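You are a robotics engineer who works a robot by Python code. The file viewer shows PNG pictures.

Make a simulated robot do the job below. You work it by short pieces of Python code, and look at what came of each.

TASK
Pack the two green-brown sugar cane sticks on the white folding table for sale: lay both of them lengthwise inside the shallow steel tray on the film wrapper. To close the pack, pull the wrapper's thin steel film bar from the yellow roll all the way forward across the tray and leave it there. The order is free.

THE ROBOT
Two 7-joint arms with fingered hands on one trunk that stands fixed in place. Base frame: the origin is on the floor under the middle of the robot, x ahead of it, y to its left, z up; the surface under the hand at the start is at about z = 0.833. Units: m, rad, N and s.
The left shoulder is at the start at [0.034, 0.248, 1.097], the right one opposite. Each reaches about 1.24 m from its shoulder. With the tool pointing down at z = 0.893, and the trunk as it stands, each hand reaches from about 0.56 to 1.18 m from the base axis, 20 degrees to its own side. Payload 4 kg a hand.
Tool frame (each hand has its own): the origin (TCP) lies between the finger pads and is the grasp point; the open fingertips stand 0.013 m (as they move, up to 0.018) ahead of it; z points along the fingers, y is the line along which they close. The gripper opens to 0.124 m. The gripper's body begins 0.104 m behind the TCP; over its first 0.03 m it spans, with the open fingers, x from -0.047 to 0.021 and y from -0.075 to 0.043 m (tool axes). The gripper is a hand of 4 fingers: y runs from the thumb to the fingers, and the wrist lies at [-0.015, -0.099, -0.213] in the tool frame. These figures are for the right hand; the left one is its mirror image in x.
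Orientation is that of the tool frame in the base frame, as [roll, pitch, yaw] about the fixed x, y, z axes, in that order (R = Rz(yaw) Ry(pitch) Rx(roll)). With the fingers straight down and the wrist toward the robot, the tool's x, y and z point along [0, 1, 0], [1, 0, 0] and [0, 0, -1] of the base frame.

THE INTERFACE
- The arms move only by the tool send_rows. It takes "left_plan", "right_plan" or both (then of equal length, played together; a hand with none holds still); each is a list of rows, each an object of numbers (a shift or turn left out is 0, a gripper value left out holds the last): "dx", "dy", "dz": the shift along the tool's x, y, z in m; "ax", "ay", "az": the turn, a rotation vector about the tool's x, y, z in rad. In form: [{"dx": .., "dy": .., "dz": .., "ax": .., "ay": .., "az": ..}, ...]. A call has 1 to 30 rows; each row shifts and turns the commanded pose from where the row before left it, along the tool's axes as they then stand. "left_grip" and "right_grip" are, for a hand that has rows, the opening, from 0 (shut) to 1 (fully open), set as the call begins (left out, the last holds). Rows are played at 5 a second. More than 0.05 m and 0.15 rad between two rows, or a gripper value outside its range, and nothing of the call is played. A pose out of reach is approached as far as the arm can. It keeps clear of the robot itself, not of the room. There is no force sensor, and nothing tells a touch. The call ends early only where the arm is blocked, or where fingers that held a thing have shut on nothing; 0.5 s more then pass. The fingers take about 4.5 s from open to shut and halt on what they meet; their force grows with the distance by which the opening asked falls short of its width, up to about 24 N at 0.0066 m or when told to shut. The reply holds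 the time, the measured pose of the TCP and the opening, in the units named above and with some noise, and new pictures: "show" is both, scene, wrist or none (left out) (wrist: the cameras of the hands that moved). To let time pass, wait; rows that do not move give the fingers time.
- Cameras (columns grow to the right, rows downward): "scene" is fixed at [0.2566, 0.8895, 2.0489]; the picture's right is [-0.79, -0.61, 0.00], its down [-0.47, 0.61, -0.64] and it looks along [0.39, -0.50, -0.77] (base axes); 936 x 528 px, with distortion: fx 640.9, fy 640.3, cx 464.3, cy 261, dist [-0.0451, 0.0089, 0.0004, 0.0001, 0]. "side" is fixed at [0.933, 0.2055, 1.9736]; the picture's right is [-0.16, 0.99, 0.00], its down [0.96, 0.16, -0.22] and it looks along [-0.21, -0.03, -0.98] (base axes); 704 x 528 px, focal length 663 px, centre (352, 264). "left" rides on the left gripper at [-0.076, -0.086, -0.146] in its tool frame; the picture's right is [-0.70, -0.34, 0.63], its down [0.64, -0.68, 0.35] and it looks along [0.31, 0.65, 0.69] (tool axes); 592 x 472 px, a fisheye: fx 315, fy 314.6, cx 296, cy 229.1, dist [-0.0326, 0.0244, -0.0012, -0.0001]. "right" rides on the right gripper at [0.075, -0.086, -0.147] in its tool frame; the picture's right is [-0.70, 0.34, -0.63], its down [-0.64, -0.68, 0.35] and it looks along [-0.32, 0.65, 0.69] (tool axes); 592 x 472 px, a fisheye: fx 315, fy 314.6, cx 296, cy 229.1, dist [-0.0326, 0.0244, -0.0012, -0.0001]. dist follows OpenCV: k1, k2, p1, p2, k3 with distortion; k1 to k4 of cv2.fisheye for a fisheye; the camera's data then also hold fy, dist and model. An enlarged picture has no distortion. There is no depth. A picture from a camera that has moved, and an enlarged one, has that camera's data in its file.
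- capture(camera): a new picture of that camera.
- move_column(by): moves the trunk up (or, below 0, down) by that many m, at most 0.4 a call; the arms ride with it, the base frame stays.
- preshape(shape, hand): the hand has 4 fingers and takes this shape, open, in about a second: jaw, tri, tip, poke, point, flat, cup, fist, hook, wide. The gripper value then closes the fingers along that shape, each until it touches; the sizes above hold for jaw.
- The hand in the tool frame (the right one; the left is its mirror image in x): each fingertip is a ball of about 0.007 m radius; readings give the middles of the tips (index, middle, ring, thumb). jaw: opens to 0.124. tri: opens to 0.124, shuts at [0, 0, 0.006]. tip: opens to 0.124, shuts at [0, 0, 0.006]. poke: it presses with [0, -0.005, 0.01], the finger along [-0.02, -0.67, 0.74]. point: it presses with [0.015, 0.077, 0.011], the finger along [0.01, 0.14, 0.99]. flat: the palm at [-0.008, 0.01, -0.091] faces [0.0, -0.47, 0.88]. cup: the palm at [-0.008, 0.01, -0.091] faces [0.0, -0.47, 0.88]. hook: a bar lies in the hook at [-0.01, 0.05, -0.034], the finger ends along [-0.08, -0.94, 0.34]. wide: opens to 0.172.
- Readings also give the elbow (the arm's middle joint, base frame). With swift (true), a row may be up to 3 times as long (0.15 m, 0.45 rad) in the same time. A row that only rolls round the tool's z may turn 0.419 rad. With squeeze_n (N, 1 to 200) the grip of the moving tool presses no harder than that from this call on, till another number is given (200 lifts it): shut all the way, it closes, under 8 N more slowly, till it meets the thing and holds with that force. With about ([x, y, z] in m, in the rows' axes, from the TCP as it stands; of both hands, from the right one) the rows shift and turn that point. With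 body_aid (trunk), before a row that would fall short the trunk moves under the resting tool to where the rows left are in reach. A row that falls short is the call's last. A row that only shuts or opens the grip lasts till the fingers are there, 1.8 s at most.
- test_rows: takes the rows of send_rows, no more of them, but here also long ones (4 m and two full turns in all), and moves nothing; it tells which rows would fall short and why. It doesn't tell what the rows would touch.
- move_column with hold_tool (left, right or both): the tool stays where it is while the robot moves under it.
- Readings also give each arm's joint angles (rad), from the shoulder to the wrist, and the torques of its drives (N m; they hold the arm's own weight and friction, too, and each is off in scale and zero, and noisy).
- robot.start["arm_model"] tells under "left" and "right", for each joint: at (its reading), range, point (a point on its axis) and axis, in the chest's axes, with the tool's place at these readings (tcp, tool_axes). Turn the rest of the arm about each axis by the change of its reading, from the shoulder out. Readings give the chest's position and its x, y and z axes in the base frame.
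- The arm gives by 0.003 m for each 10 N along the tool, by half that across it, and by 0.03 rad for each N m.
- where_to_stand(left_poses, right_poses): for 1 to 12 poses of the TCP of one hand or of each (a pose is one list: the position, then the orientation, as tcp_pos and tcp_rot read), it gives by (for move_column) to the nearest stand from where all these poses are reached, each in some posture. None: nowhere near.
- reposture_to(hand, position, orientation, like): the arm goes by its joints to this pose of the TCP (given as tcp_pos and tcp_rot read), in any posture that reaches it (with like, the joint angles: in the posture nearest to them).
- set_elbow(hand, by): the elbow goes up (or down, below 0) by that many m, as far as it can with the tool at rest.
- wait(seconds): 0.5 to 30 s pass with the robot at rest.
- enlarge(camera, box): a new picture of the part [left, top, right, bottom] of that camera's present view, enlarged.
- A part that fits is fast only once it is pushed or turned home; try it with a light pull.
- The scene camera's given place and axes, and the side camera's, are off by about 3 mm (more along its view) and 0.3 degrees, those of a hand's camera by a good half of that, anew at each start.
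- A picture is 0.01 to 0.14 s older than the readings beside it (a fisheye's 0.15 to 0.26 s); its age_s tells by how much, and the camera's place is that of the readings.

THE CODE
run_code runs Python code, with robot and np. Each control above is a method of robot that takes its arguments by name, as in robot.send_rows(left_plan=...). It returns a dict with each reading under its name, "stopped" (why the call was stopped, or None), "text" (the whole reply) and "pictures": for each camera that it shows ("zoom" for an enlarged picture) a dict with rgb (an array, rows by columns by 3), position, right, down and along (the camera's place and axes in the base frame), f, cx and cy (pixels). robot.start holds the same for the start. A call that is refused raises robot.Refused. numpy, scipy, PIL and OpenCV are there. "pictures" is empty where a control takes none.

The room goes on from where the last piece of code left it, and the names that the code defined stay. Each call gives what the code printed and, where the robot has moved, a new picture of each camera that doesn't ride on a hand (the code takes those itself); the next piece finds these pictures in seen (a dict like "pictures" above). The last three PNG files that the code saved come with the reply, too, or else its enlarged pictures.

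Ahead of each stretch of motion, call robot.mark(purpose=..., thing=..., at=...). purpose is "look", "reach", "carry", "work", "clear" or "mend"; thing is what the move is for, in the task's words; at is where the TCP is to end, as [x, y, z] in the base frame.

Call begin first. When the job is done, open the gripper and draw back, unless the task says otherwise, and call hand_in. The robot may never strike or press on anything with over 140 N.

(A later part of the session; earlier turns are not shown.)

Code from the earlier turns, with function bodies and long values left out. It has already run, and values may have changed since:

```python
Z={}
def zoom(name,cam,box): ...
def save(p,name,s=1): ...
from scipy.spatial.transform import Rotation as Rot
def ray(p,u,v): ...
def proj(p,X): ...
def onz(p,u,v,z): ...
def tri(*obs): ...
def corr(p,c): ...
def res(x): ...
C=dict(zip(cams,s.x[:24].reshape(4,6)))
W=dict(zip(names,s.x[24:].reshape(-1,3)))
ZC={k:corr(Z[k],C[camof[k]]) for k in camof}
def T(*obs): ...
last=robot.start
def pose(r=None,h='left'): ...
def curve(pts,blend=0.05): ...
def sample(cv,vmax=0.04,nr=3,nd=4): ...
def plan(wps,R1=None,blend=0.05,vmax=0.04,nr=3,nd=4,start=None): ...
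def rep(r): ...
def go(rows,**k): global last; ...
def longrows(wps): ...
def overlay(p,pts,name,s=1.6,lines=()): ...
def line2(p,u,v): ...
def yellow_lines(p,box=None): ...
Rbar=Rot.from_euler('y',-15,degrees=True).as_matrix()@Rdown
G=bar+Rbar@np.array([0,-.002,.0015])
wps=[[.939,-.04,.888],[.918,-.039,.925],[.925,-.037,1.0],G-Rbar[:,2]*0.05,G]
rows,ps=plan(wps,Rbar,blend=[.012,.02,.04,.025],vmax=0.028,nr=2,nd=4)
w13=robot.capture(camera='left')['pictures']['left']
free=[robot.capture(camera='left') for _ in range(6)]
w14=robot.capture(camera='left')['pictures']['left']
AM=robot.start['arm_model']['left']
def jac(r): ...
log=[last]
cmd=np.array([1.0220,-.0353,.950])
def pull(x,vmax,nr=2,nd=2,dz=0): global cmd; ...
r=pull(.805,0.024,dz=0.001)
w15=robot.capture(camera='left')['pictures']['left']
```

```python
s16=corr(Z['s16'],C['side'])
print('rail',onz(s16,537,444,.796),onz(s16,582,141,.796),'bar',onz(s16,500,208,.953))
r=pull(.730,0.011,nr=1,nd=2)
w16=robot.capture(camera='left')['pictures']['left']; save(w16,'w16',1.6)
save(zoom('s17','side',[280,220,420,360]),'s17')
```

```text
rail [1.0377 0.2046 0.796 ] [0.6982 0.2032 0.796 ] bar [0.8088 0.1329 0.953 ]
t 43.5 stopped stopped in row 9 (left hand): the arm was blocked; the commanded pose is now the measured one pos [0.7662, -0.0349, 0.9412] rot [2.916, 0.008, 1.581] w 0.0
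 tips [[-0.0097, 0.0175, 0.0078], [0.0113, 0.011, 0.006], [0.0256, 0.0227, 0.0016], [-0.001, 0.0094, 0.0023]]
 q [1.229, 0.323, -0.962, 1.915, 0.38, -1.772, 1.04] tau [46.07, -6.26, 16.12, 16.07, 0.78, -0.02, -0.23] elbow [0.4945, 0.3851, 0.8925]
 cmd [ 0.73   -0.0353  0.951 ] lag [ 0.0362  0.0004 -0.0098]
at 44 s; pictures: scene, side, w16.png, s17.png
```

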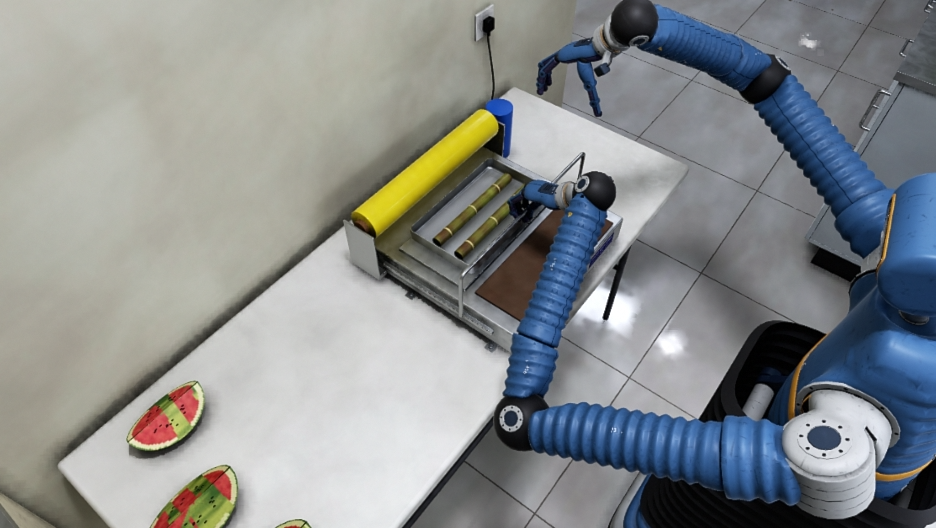

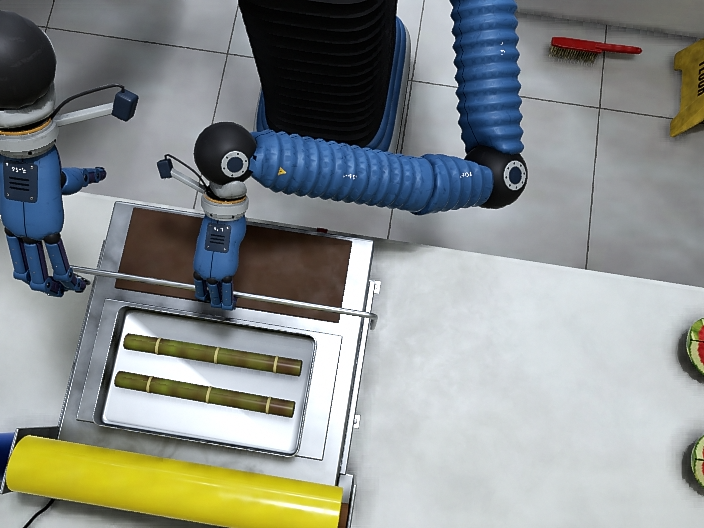

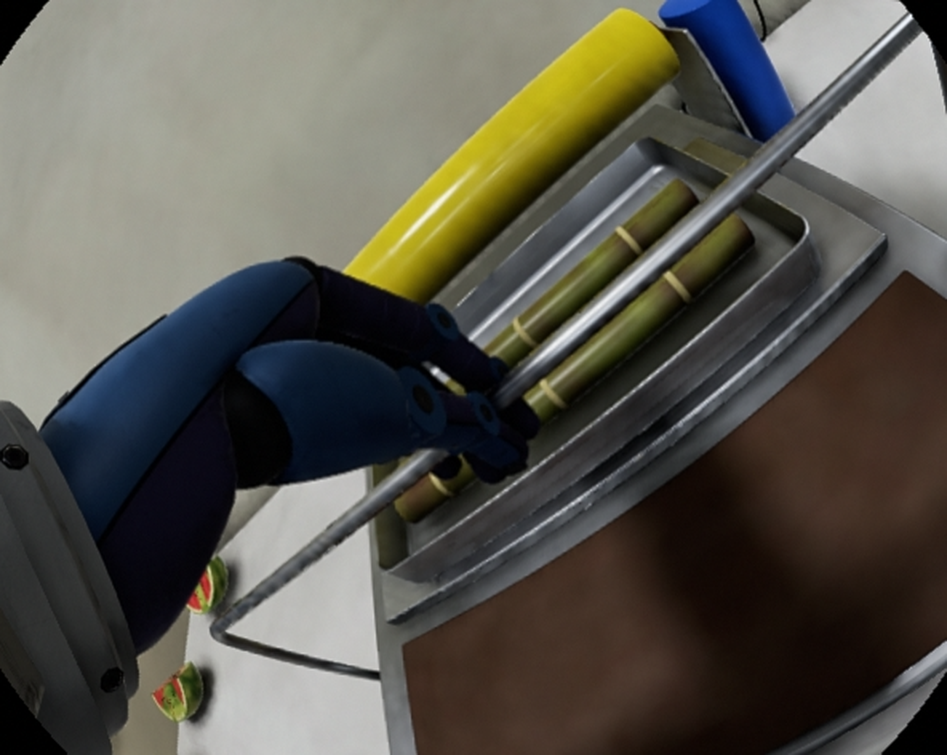

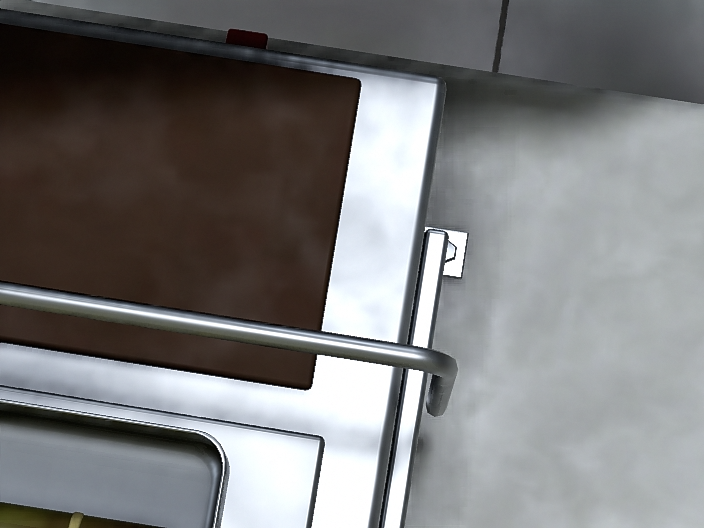

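```python
print(last['text'])
s17=corr(Z['s17'],C['side'])
print('bar now',onz(s17,200,321,.953),onz(s17,380,351,.953),'start',onz(ZC['c'],200,288,.953))
print('pad corner',onz(s17,360,80,.8275),W['p3'])
save(zoom('s18','scene',[420,255,540,365]),'s18')
save(zoom('s19','right',[100,270,260,430]),'s19',1.4)
save(zoom('s20','scene',[490,140,620,240]),'s20')
```

```text
clock: 43.5
left_tcp_pos: [0.7662, -0.0349, 0.9412]
left_tcp_rot: [2.916, 0.008, 1.581]
left_grip_width: 0.0
left_shape: jaw
left_fingertips: [[-0.0097, 0.0175, 0.0078], [0.0113, 0.011, 0.006], [0.0256, 0.0227, 0.0016], [-0.001, 0.0094, 0.0023]]
left_joint angles: [1.229, 0.323, -0.962, 1.915, 0.38, -1.772, 1.04]
left_joint torques: [46.07, -6.26, 16.12, 16.07, 0.78, -0.02, -0.23]
left_elbow: [0.4945, 0.3851, 0.8925]
right_tcp_pos: [0.7714, -0.1441, 1.2124]
right_tcp_rot: [-3.139, 0.0, 1.57]
right_grip_width: 0.124
right_shape: jaw
right_fingertips: [[0.0081, 0.0692, 0.0046], [-0.0092, 0.0688, 0.0059], [-0.0253, 0.0699, -0.0005], [-0.0001, -0.0692, 0.0008]]
right_joint angles: [1.864, 0.621, -1.131, 1.696, -1.936, 1.756, -2.187]
right_joint torques: [44.7, -2.54, 13.63, -4.16, -0.76, -0.22, -0.55]
right_elbow: [0.4649, -0.522, 1.1881]
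left joints allow a turn about the tool's z of: [4.189, -1.571]
trunk travel left (down, up): [-0.259, 0.219]
chest position: [0.0035, -0.0027, 1.1002]
chest axes: [[0.9923, 0.0003, -0.1242], [-0.0001, 1.0, 0.0014], [0.1242, -0.0014, 0.9923]]
stopped in row 9 (left hand): the arm was blocked; the commanded pose is now the measured one
bar now [0.7835 0.1123 0.953 ] [0.7843 0.1875 0.953 ] start [1.0245 0.1587 0.953 ]
pad corner [0.6401 0.1567 0.8275] [0.6399 0.1564 0.8275]
at 44 s; pictures: s18.png, s19.png, s20.png
```

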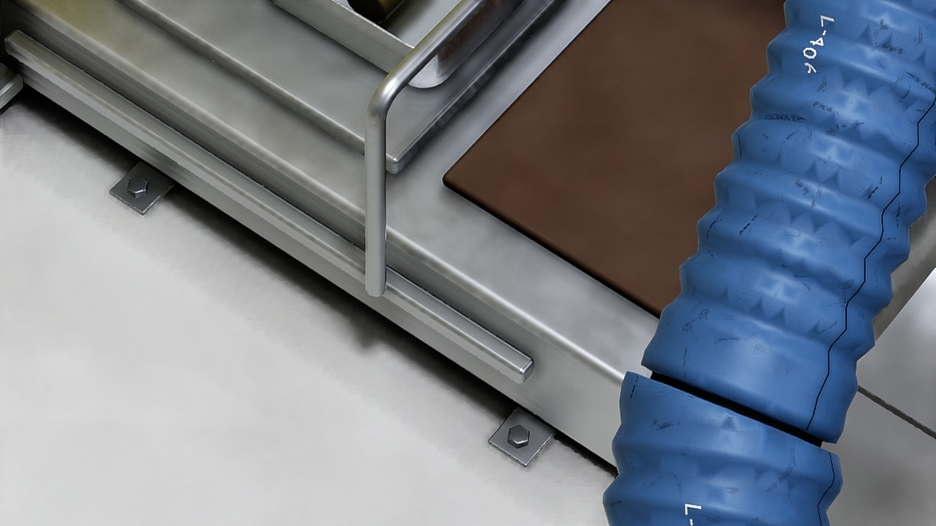

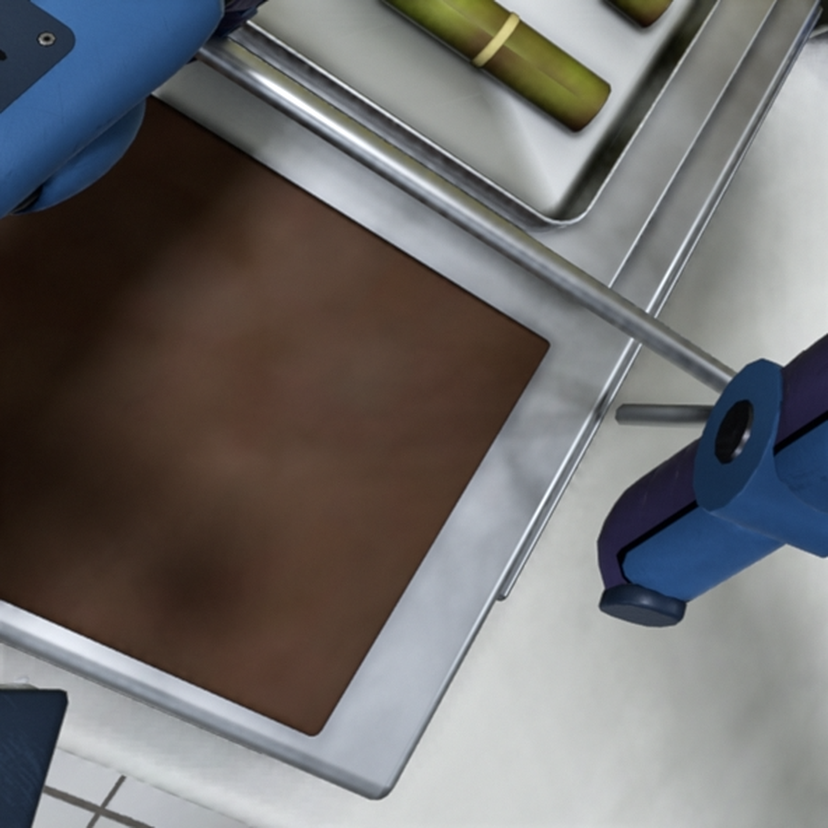

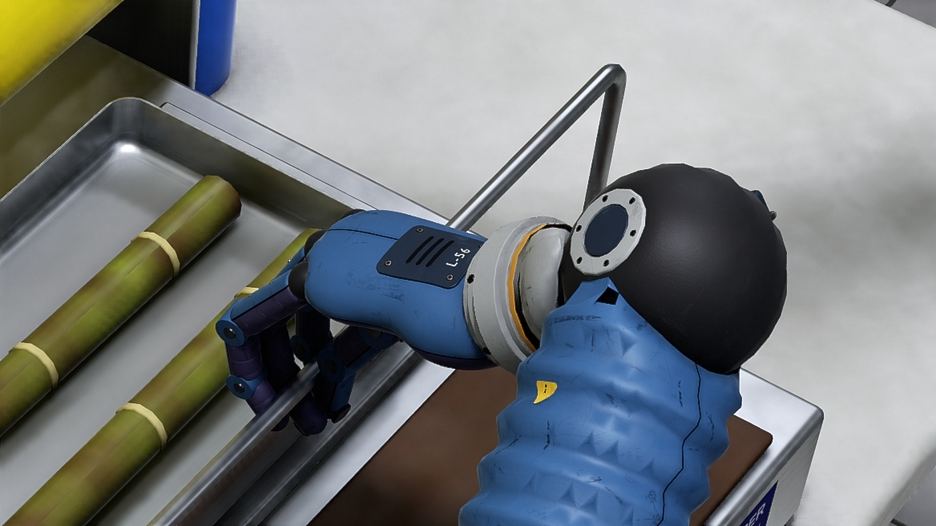

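```python
robot.mark(purpose='clear',thing='thin steel film bar',at=[.73,.10,1.08])
r=go([{}],left_grip=0.5)
w17=robot.capture(camera='left')['pictures']['left']; save(w17,'w17',1.6)
save(zoom('s21','side',[280,220,420,360]),'s21')
save(zoom('s22','scene',[490,140,620,240]),'s22')
p,R=pose(); print('bar in tool',R.T@(np.array([.783,p[1],.953])-p))
```

```text
t 45.6 stopped None pos [0.7637, -0.0334, 0.9424] rot [2.901, 0.006, 1.577] w 0.0649
 tips [[-0.0082, 0.0414, 0.0055], [0.009, 0.0401, 0.0055], [0.0246, 0.0531, -0.0002], [-0.0004, -0.0399, 0.0064]]
 q [1.23, 0.323, -0.965, 1.918, 0.372, -1.766, 1.038] tau [40.42, -0.63, 14.07, 7.47, -0.4, 0.65, -0.04] elbow [0.4949, 0.3869, 0.8957]
bar in tool [-0.0002  0.0213 -0.0057]
at 46 s; pictures: scene, side, w17.png, s21.png, s22.png
```

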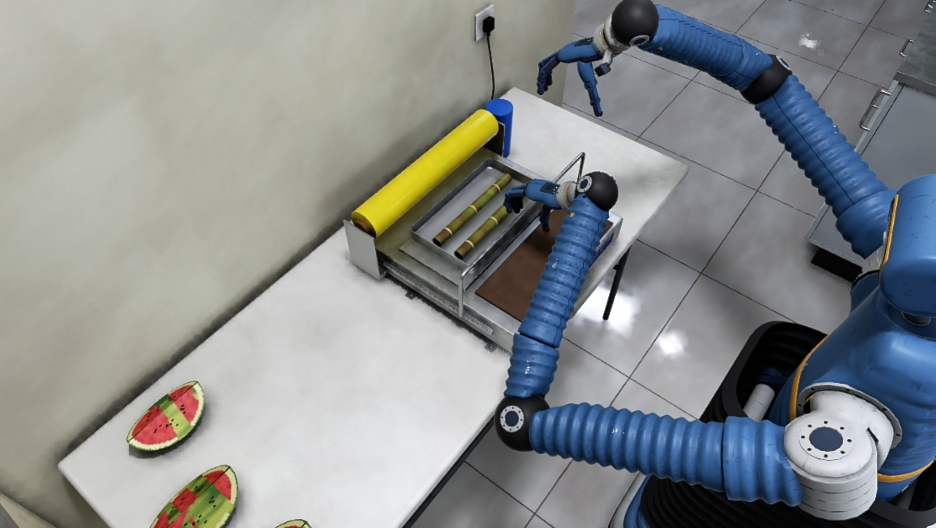

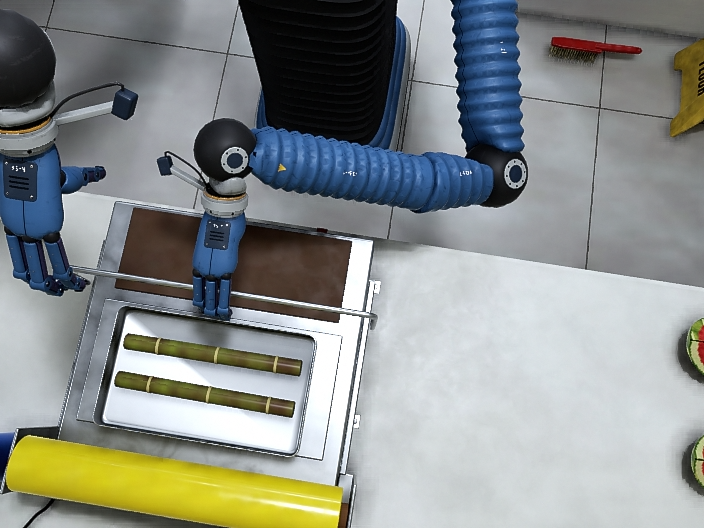

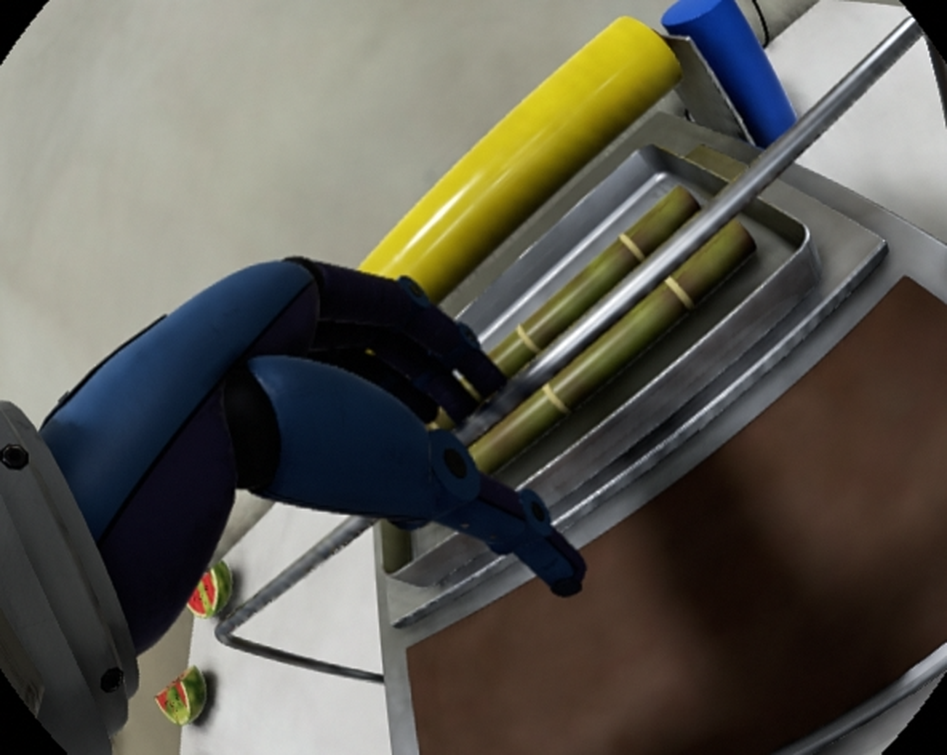

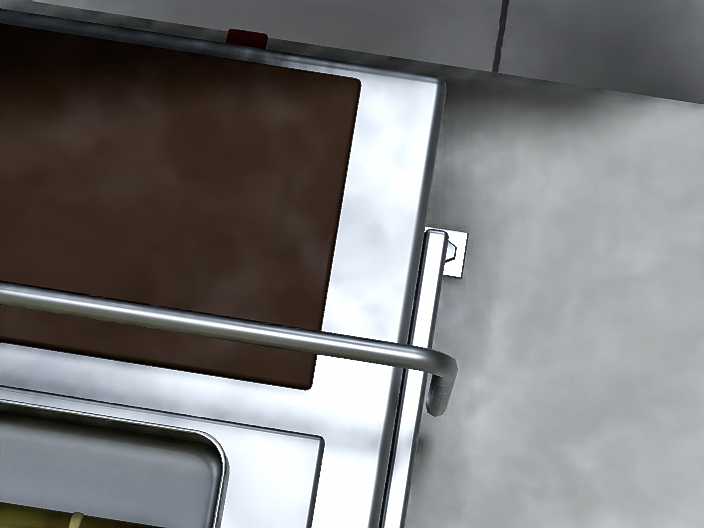

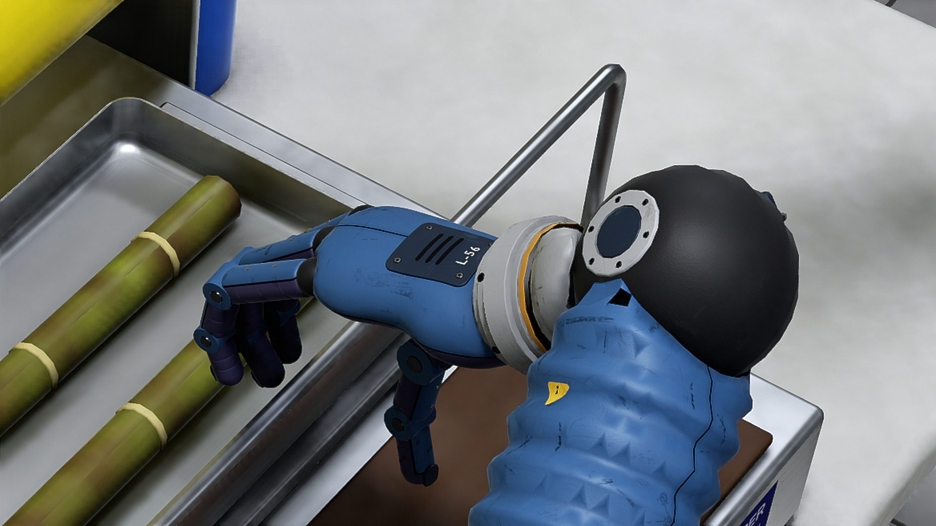

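```python
robot.mark(purpose='clear',thing='thin steel film bar',at=[.73,.17,1.10])
rows,ps=plan([[.766,-.033,1.01],[.73,.17,1.10]],None,blend=0.04,vmax=0.036,nr=2,nd=3)
r=go(rows,left_grip=1.0)
save(zoom('s23','side',[0,190,400,528]),'s23')
save(zoom('s24','scene',[330,80,640,370]),'s24')
zoom('s25','side',[280,220,420,360])
print(np.abs(Z['s25']['rgb'][270:420,0:470].astype(int)-Z['s21']['rgb'][270:420,0:470]).mean())
save(Z['s25'],'s25')
```

```text
t 49.1 stopped None pos [0.7277, 0.1668, 1.1028] rot [2.901, 0.006, 1.577] w 0.1159
 tips [[-0.0078, 0.0688, 0.0058], [0.0095, 0.0689, 0.0047], [0.024, 0.0697, 0.0008], [0.0003, -0.0684, 0.001]]
 q [1.365, 0.63, -0.733, 2.063, 0.728, -1.836, 0.906] tau [38.02, 2.95, 13.63, 3.88, -0.25, 0.56, -0.02] elbow [0.4573, 0.5322, 0.9863]
41.32786761229315
at 50 s; pictures: scene, side, s23.png, s24.png, s25.png
```

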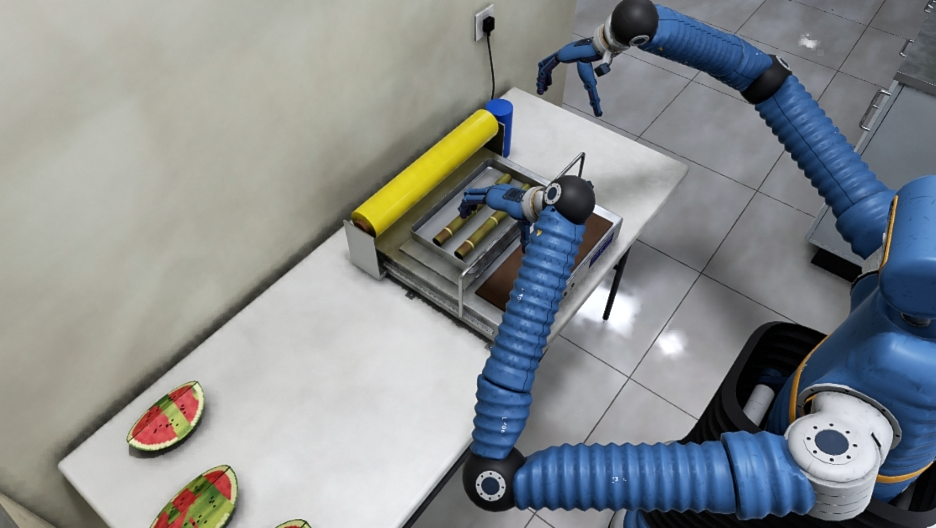

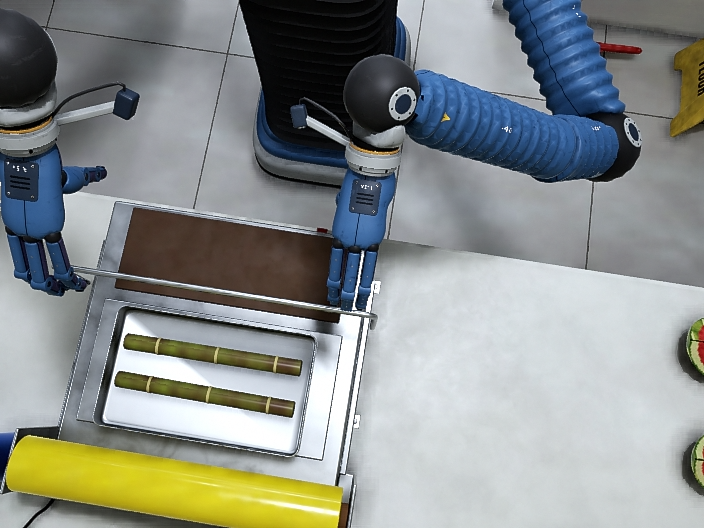

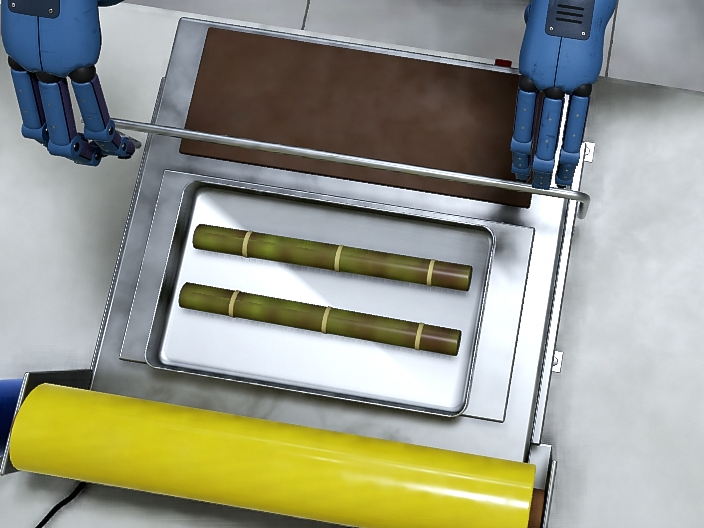

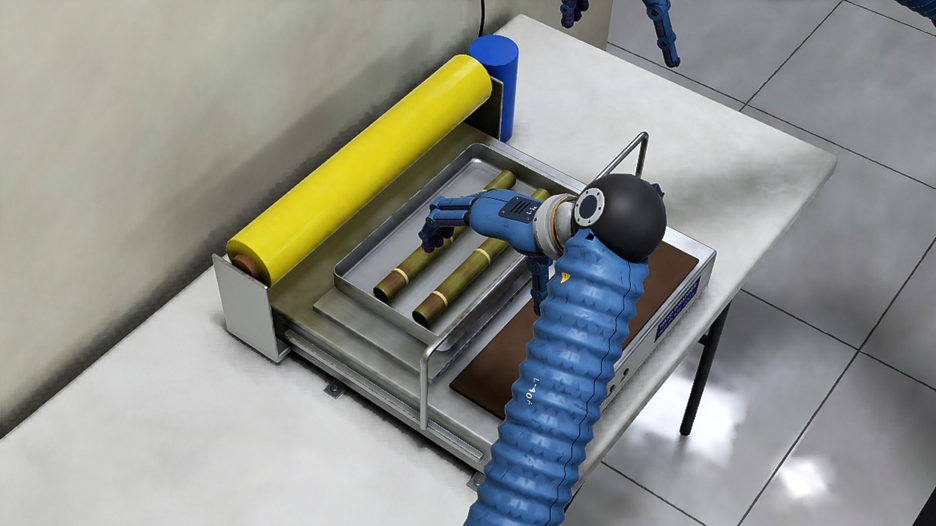

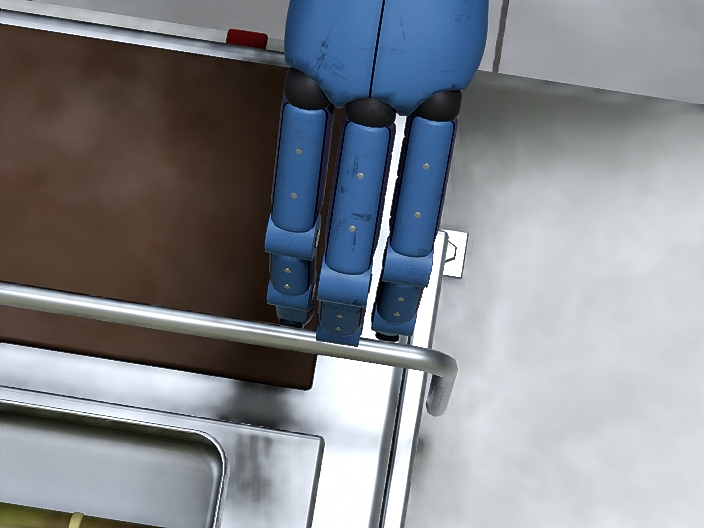

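Request:
hand_in()

```text
Handed in.
```

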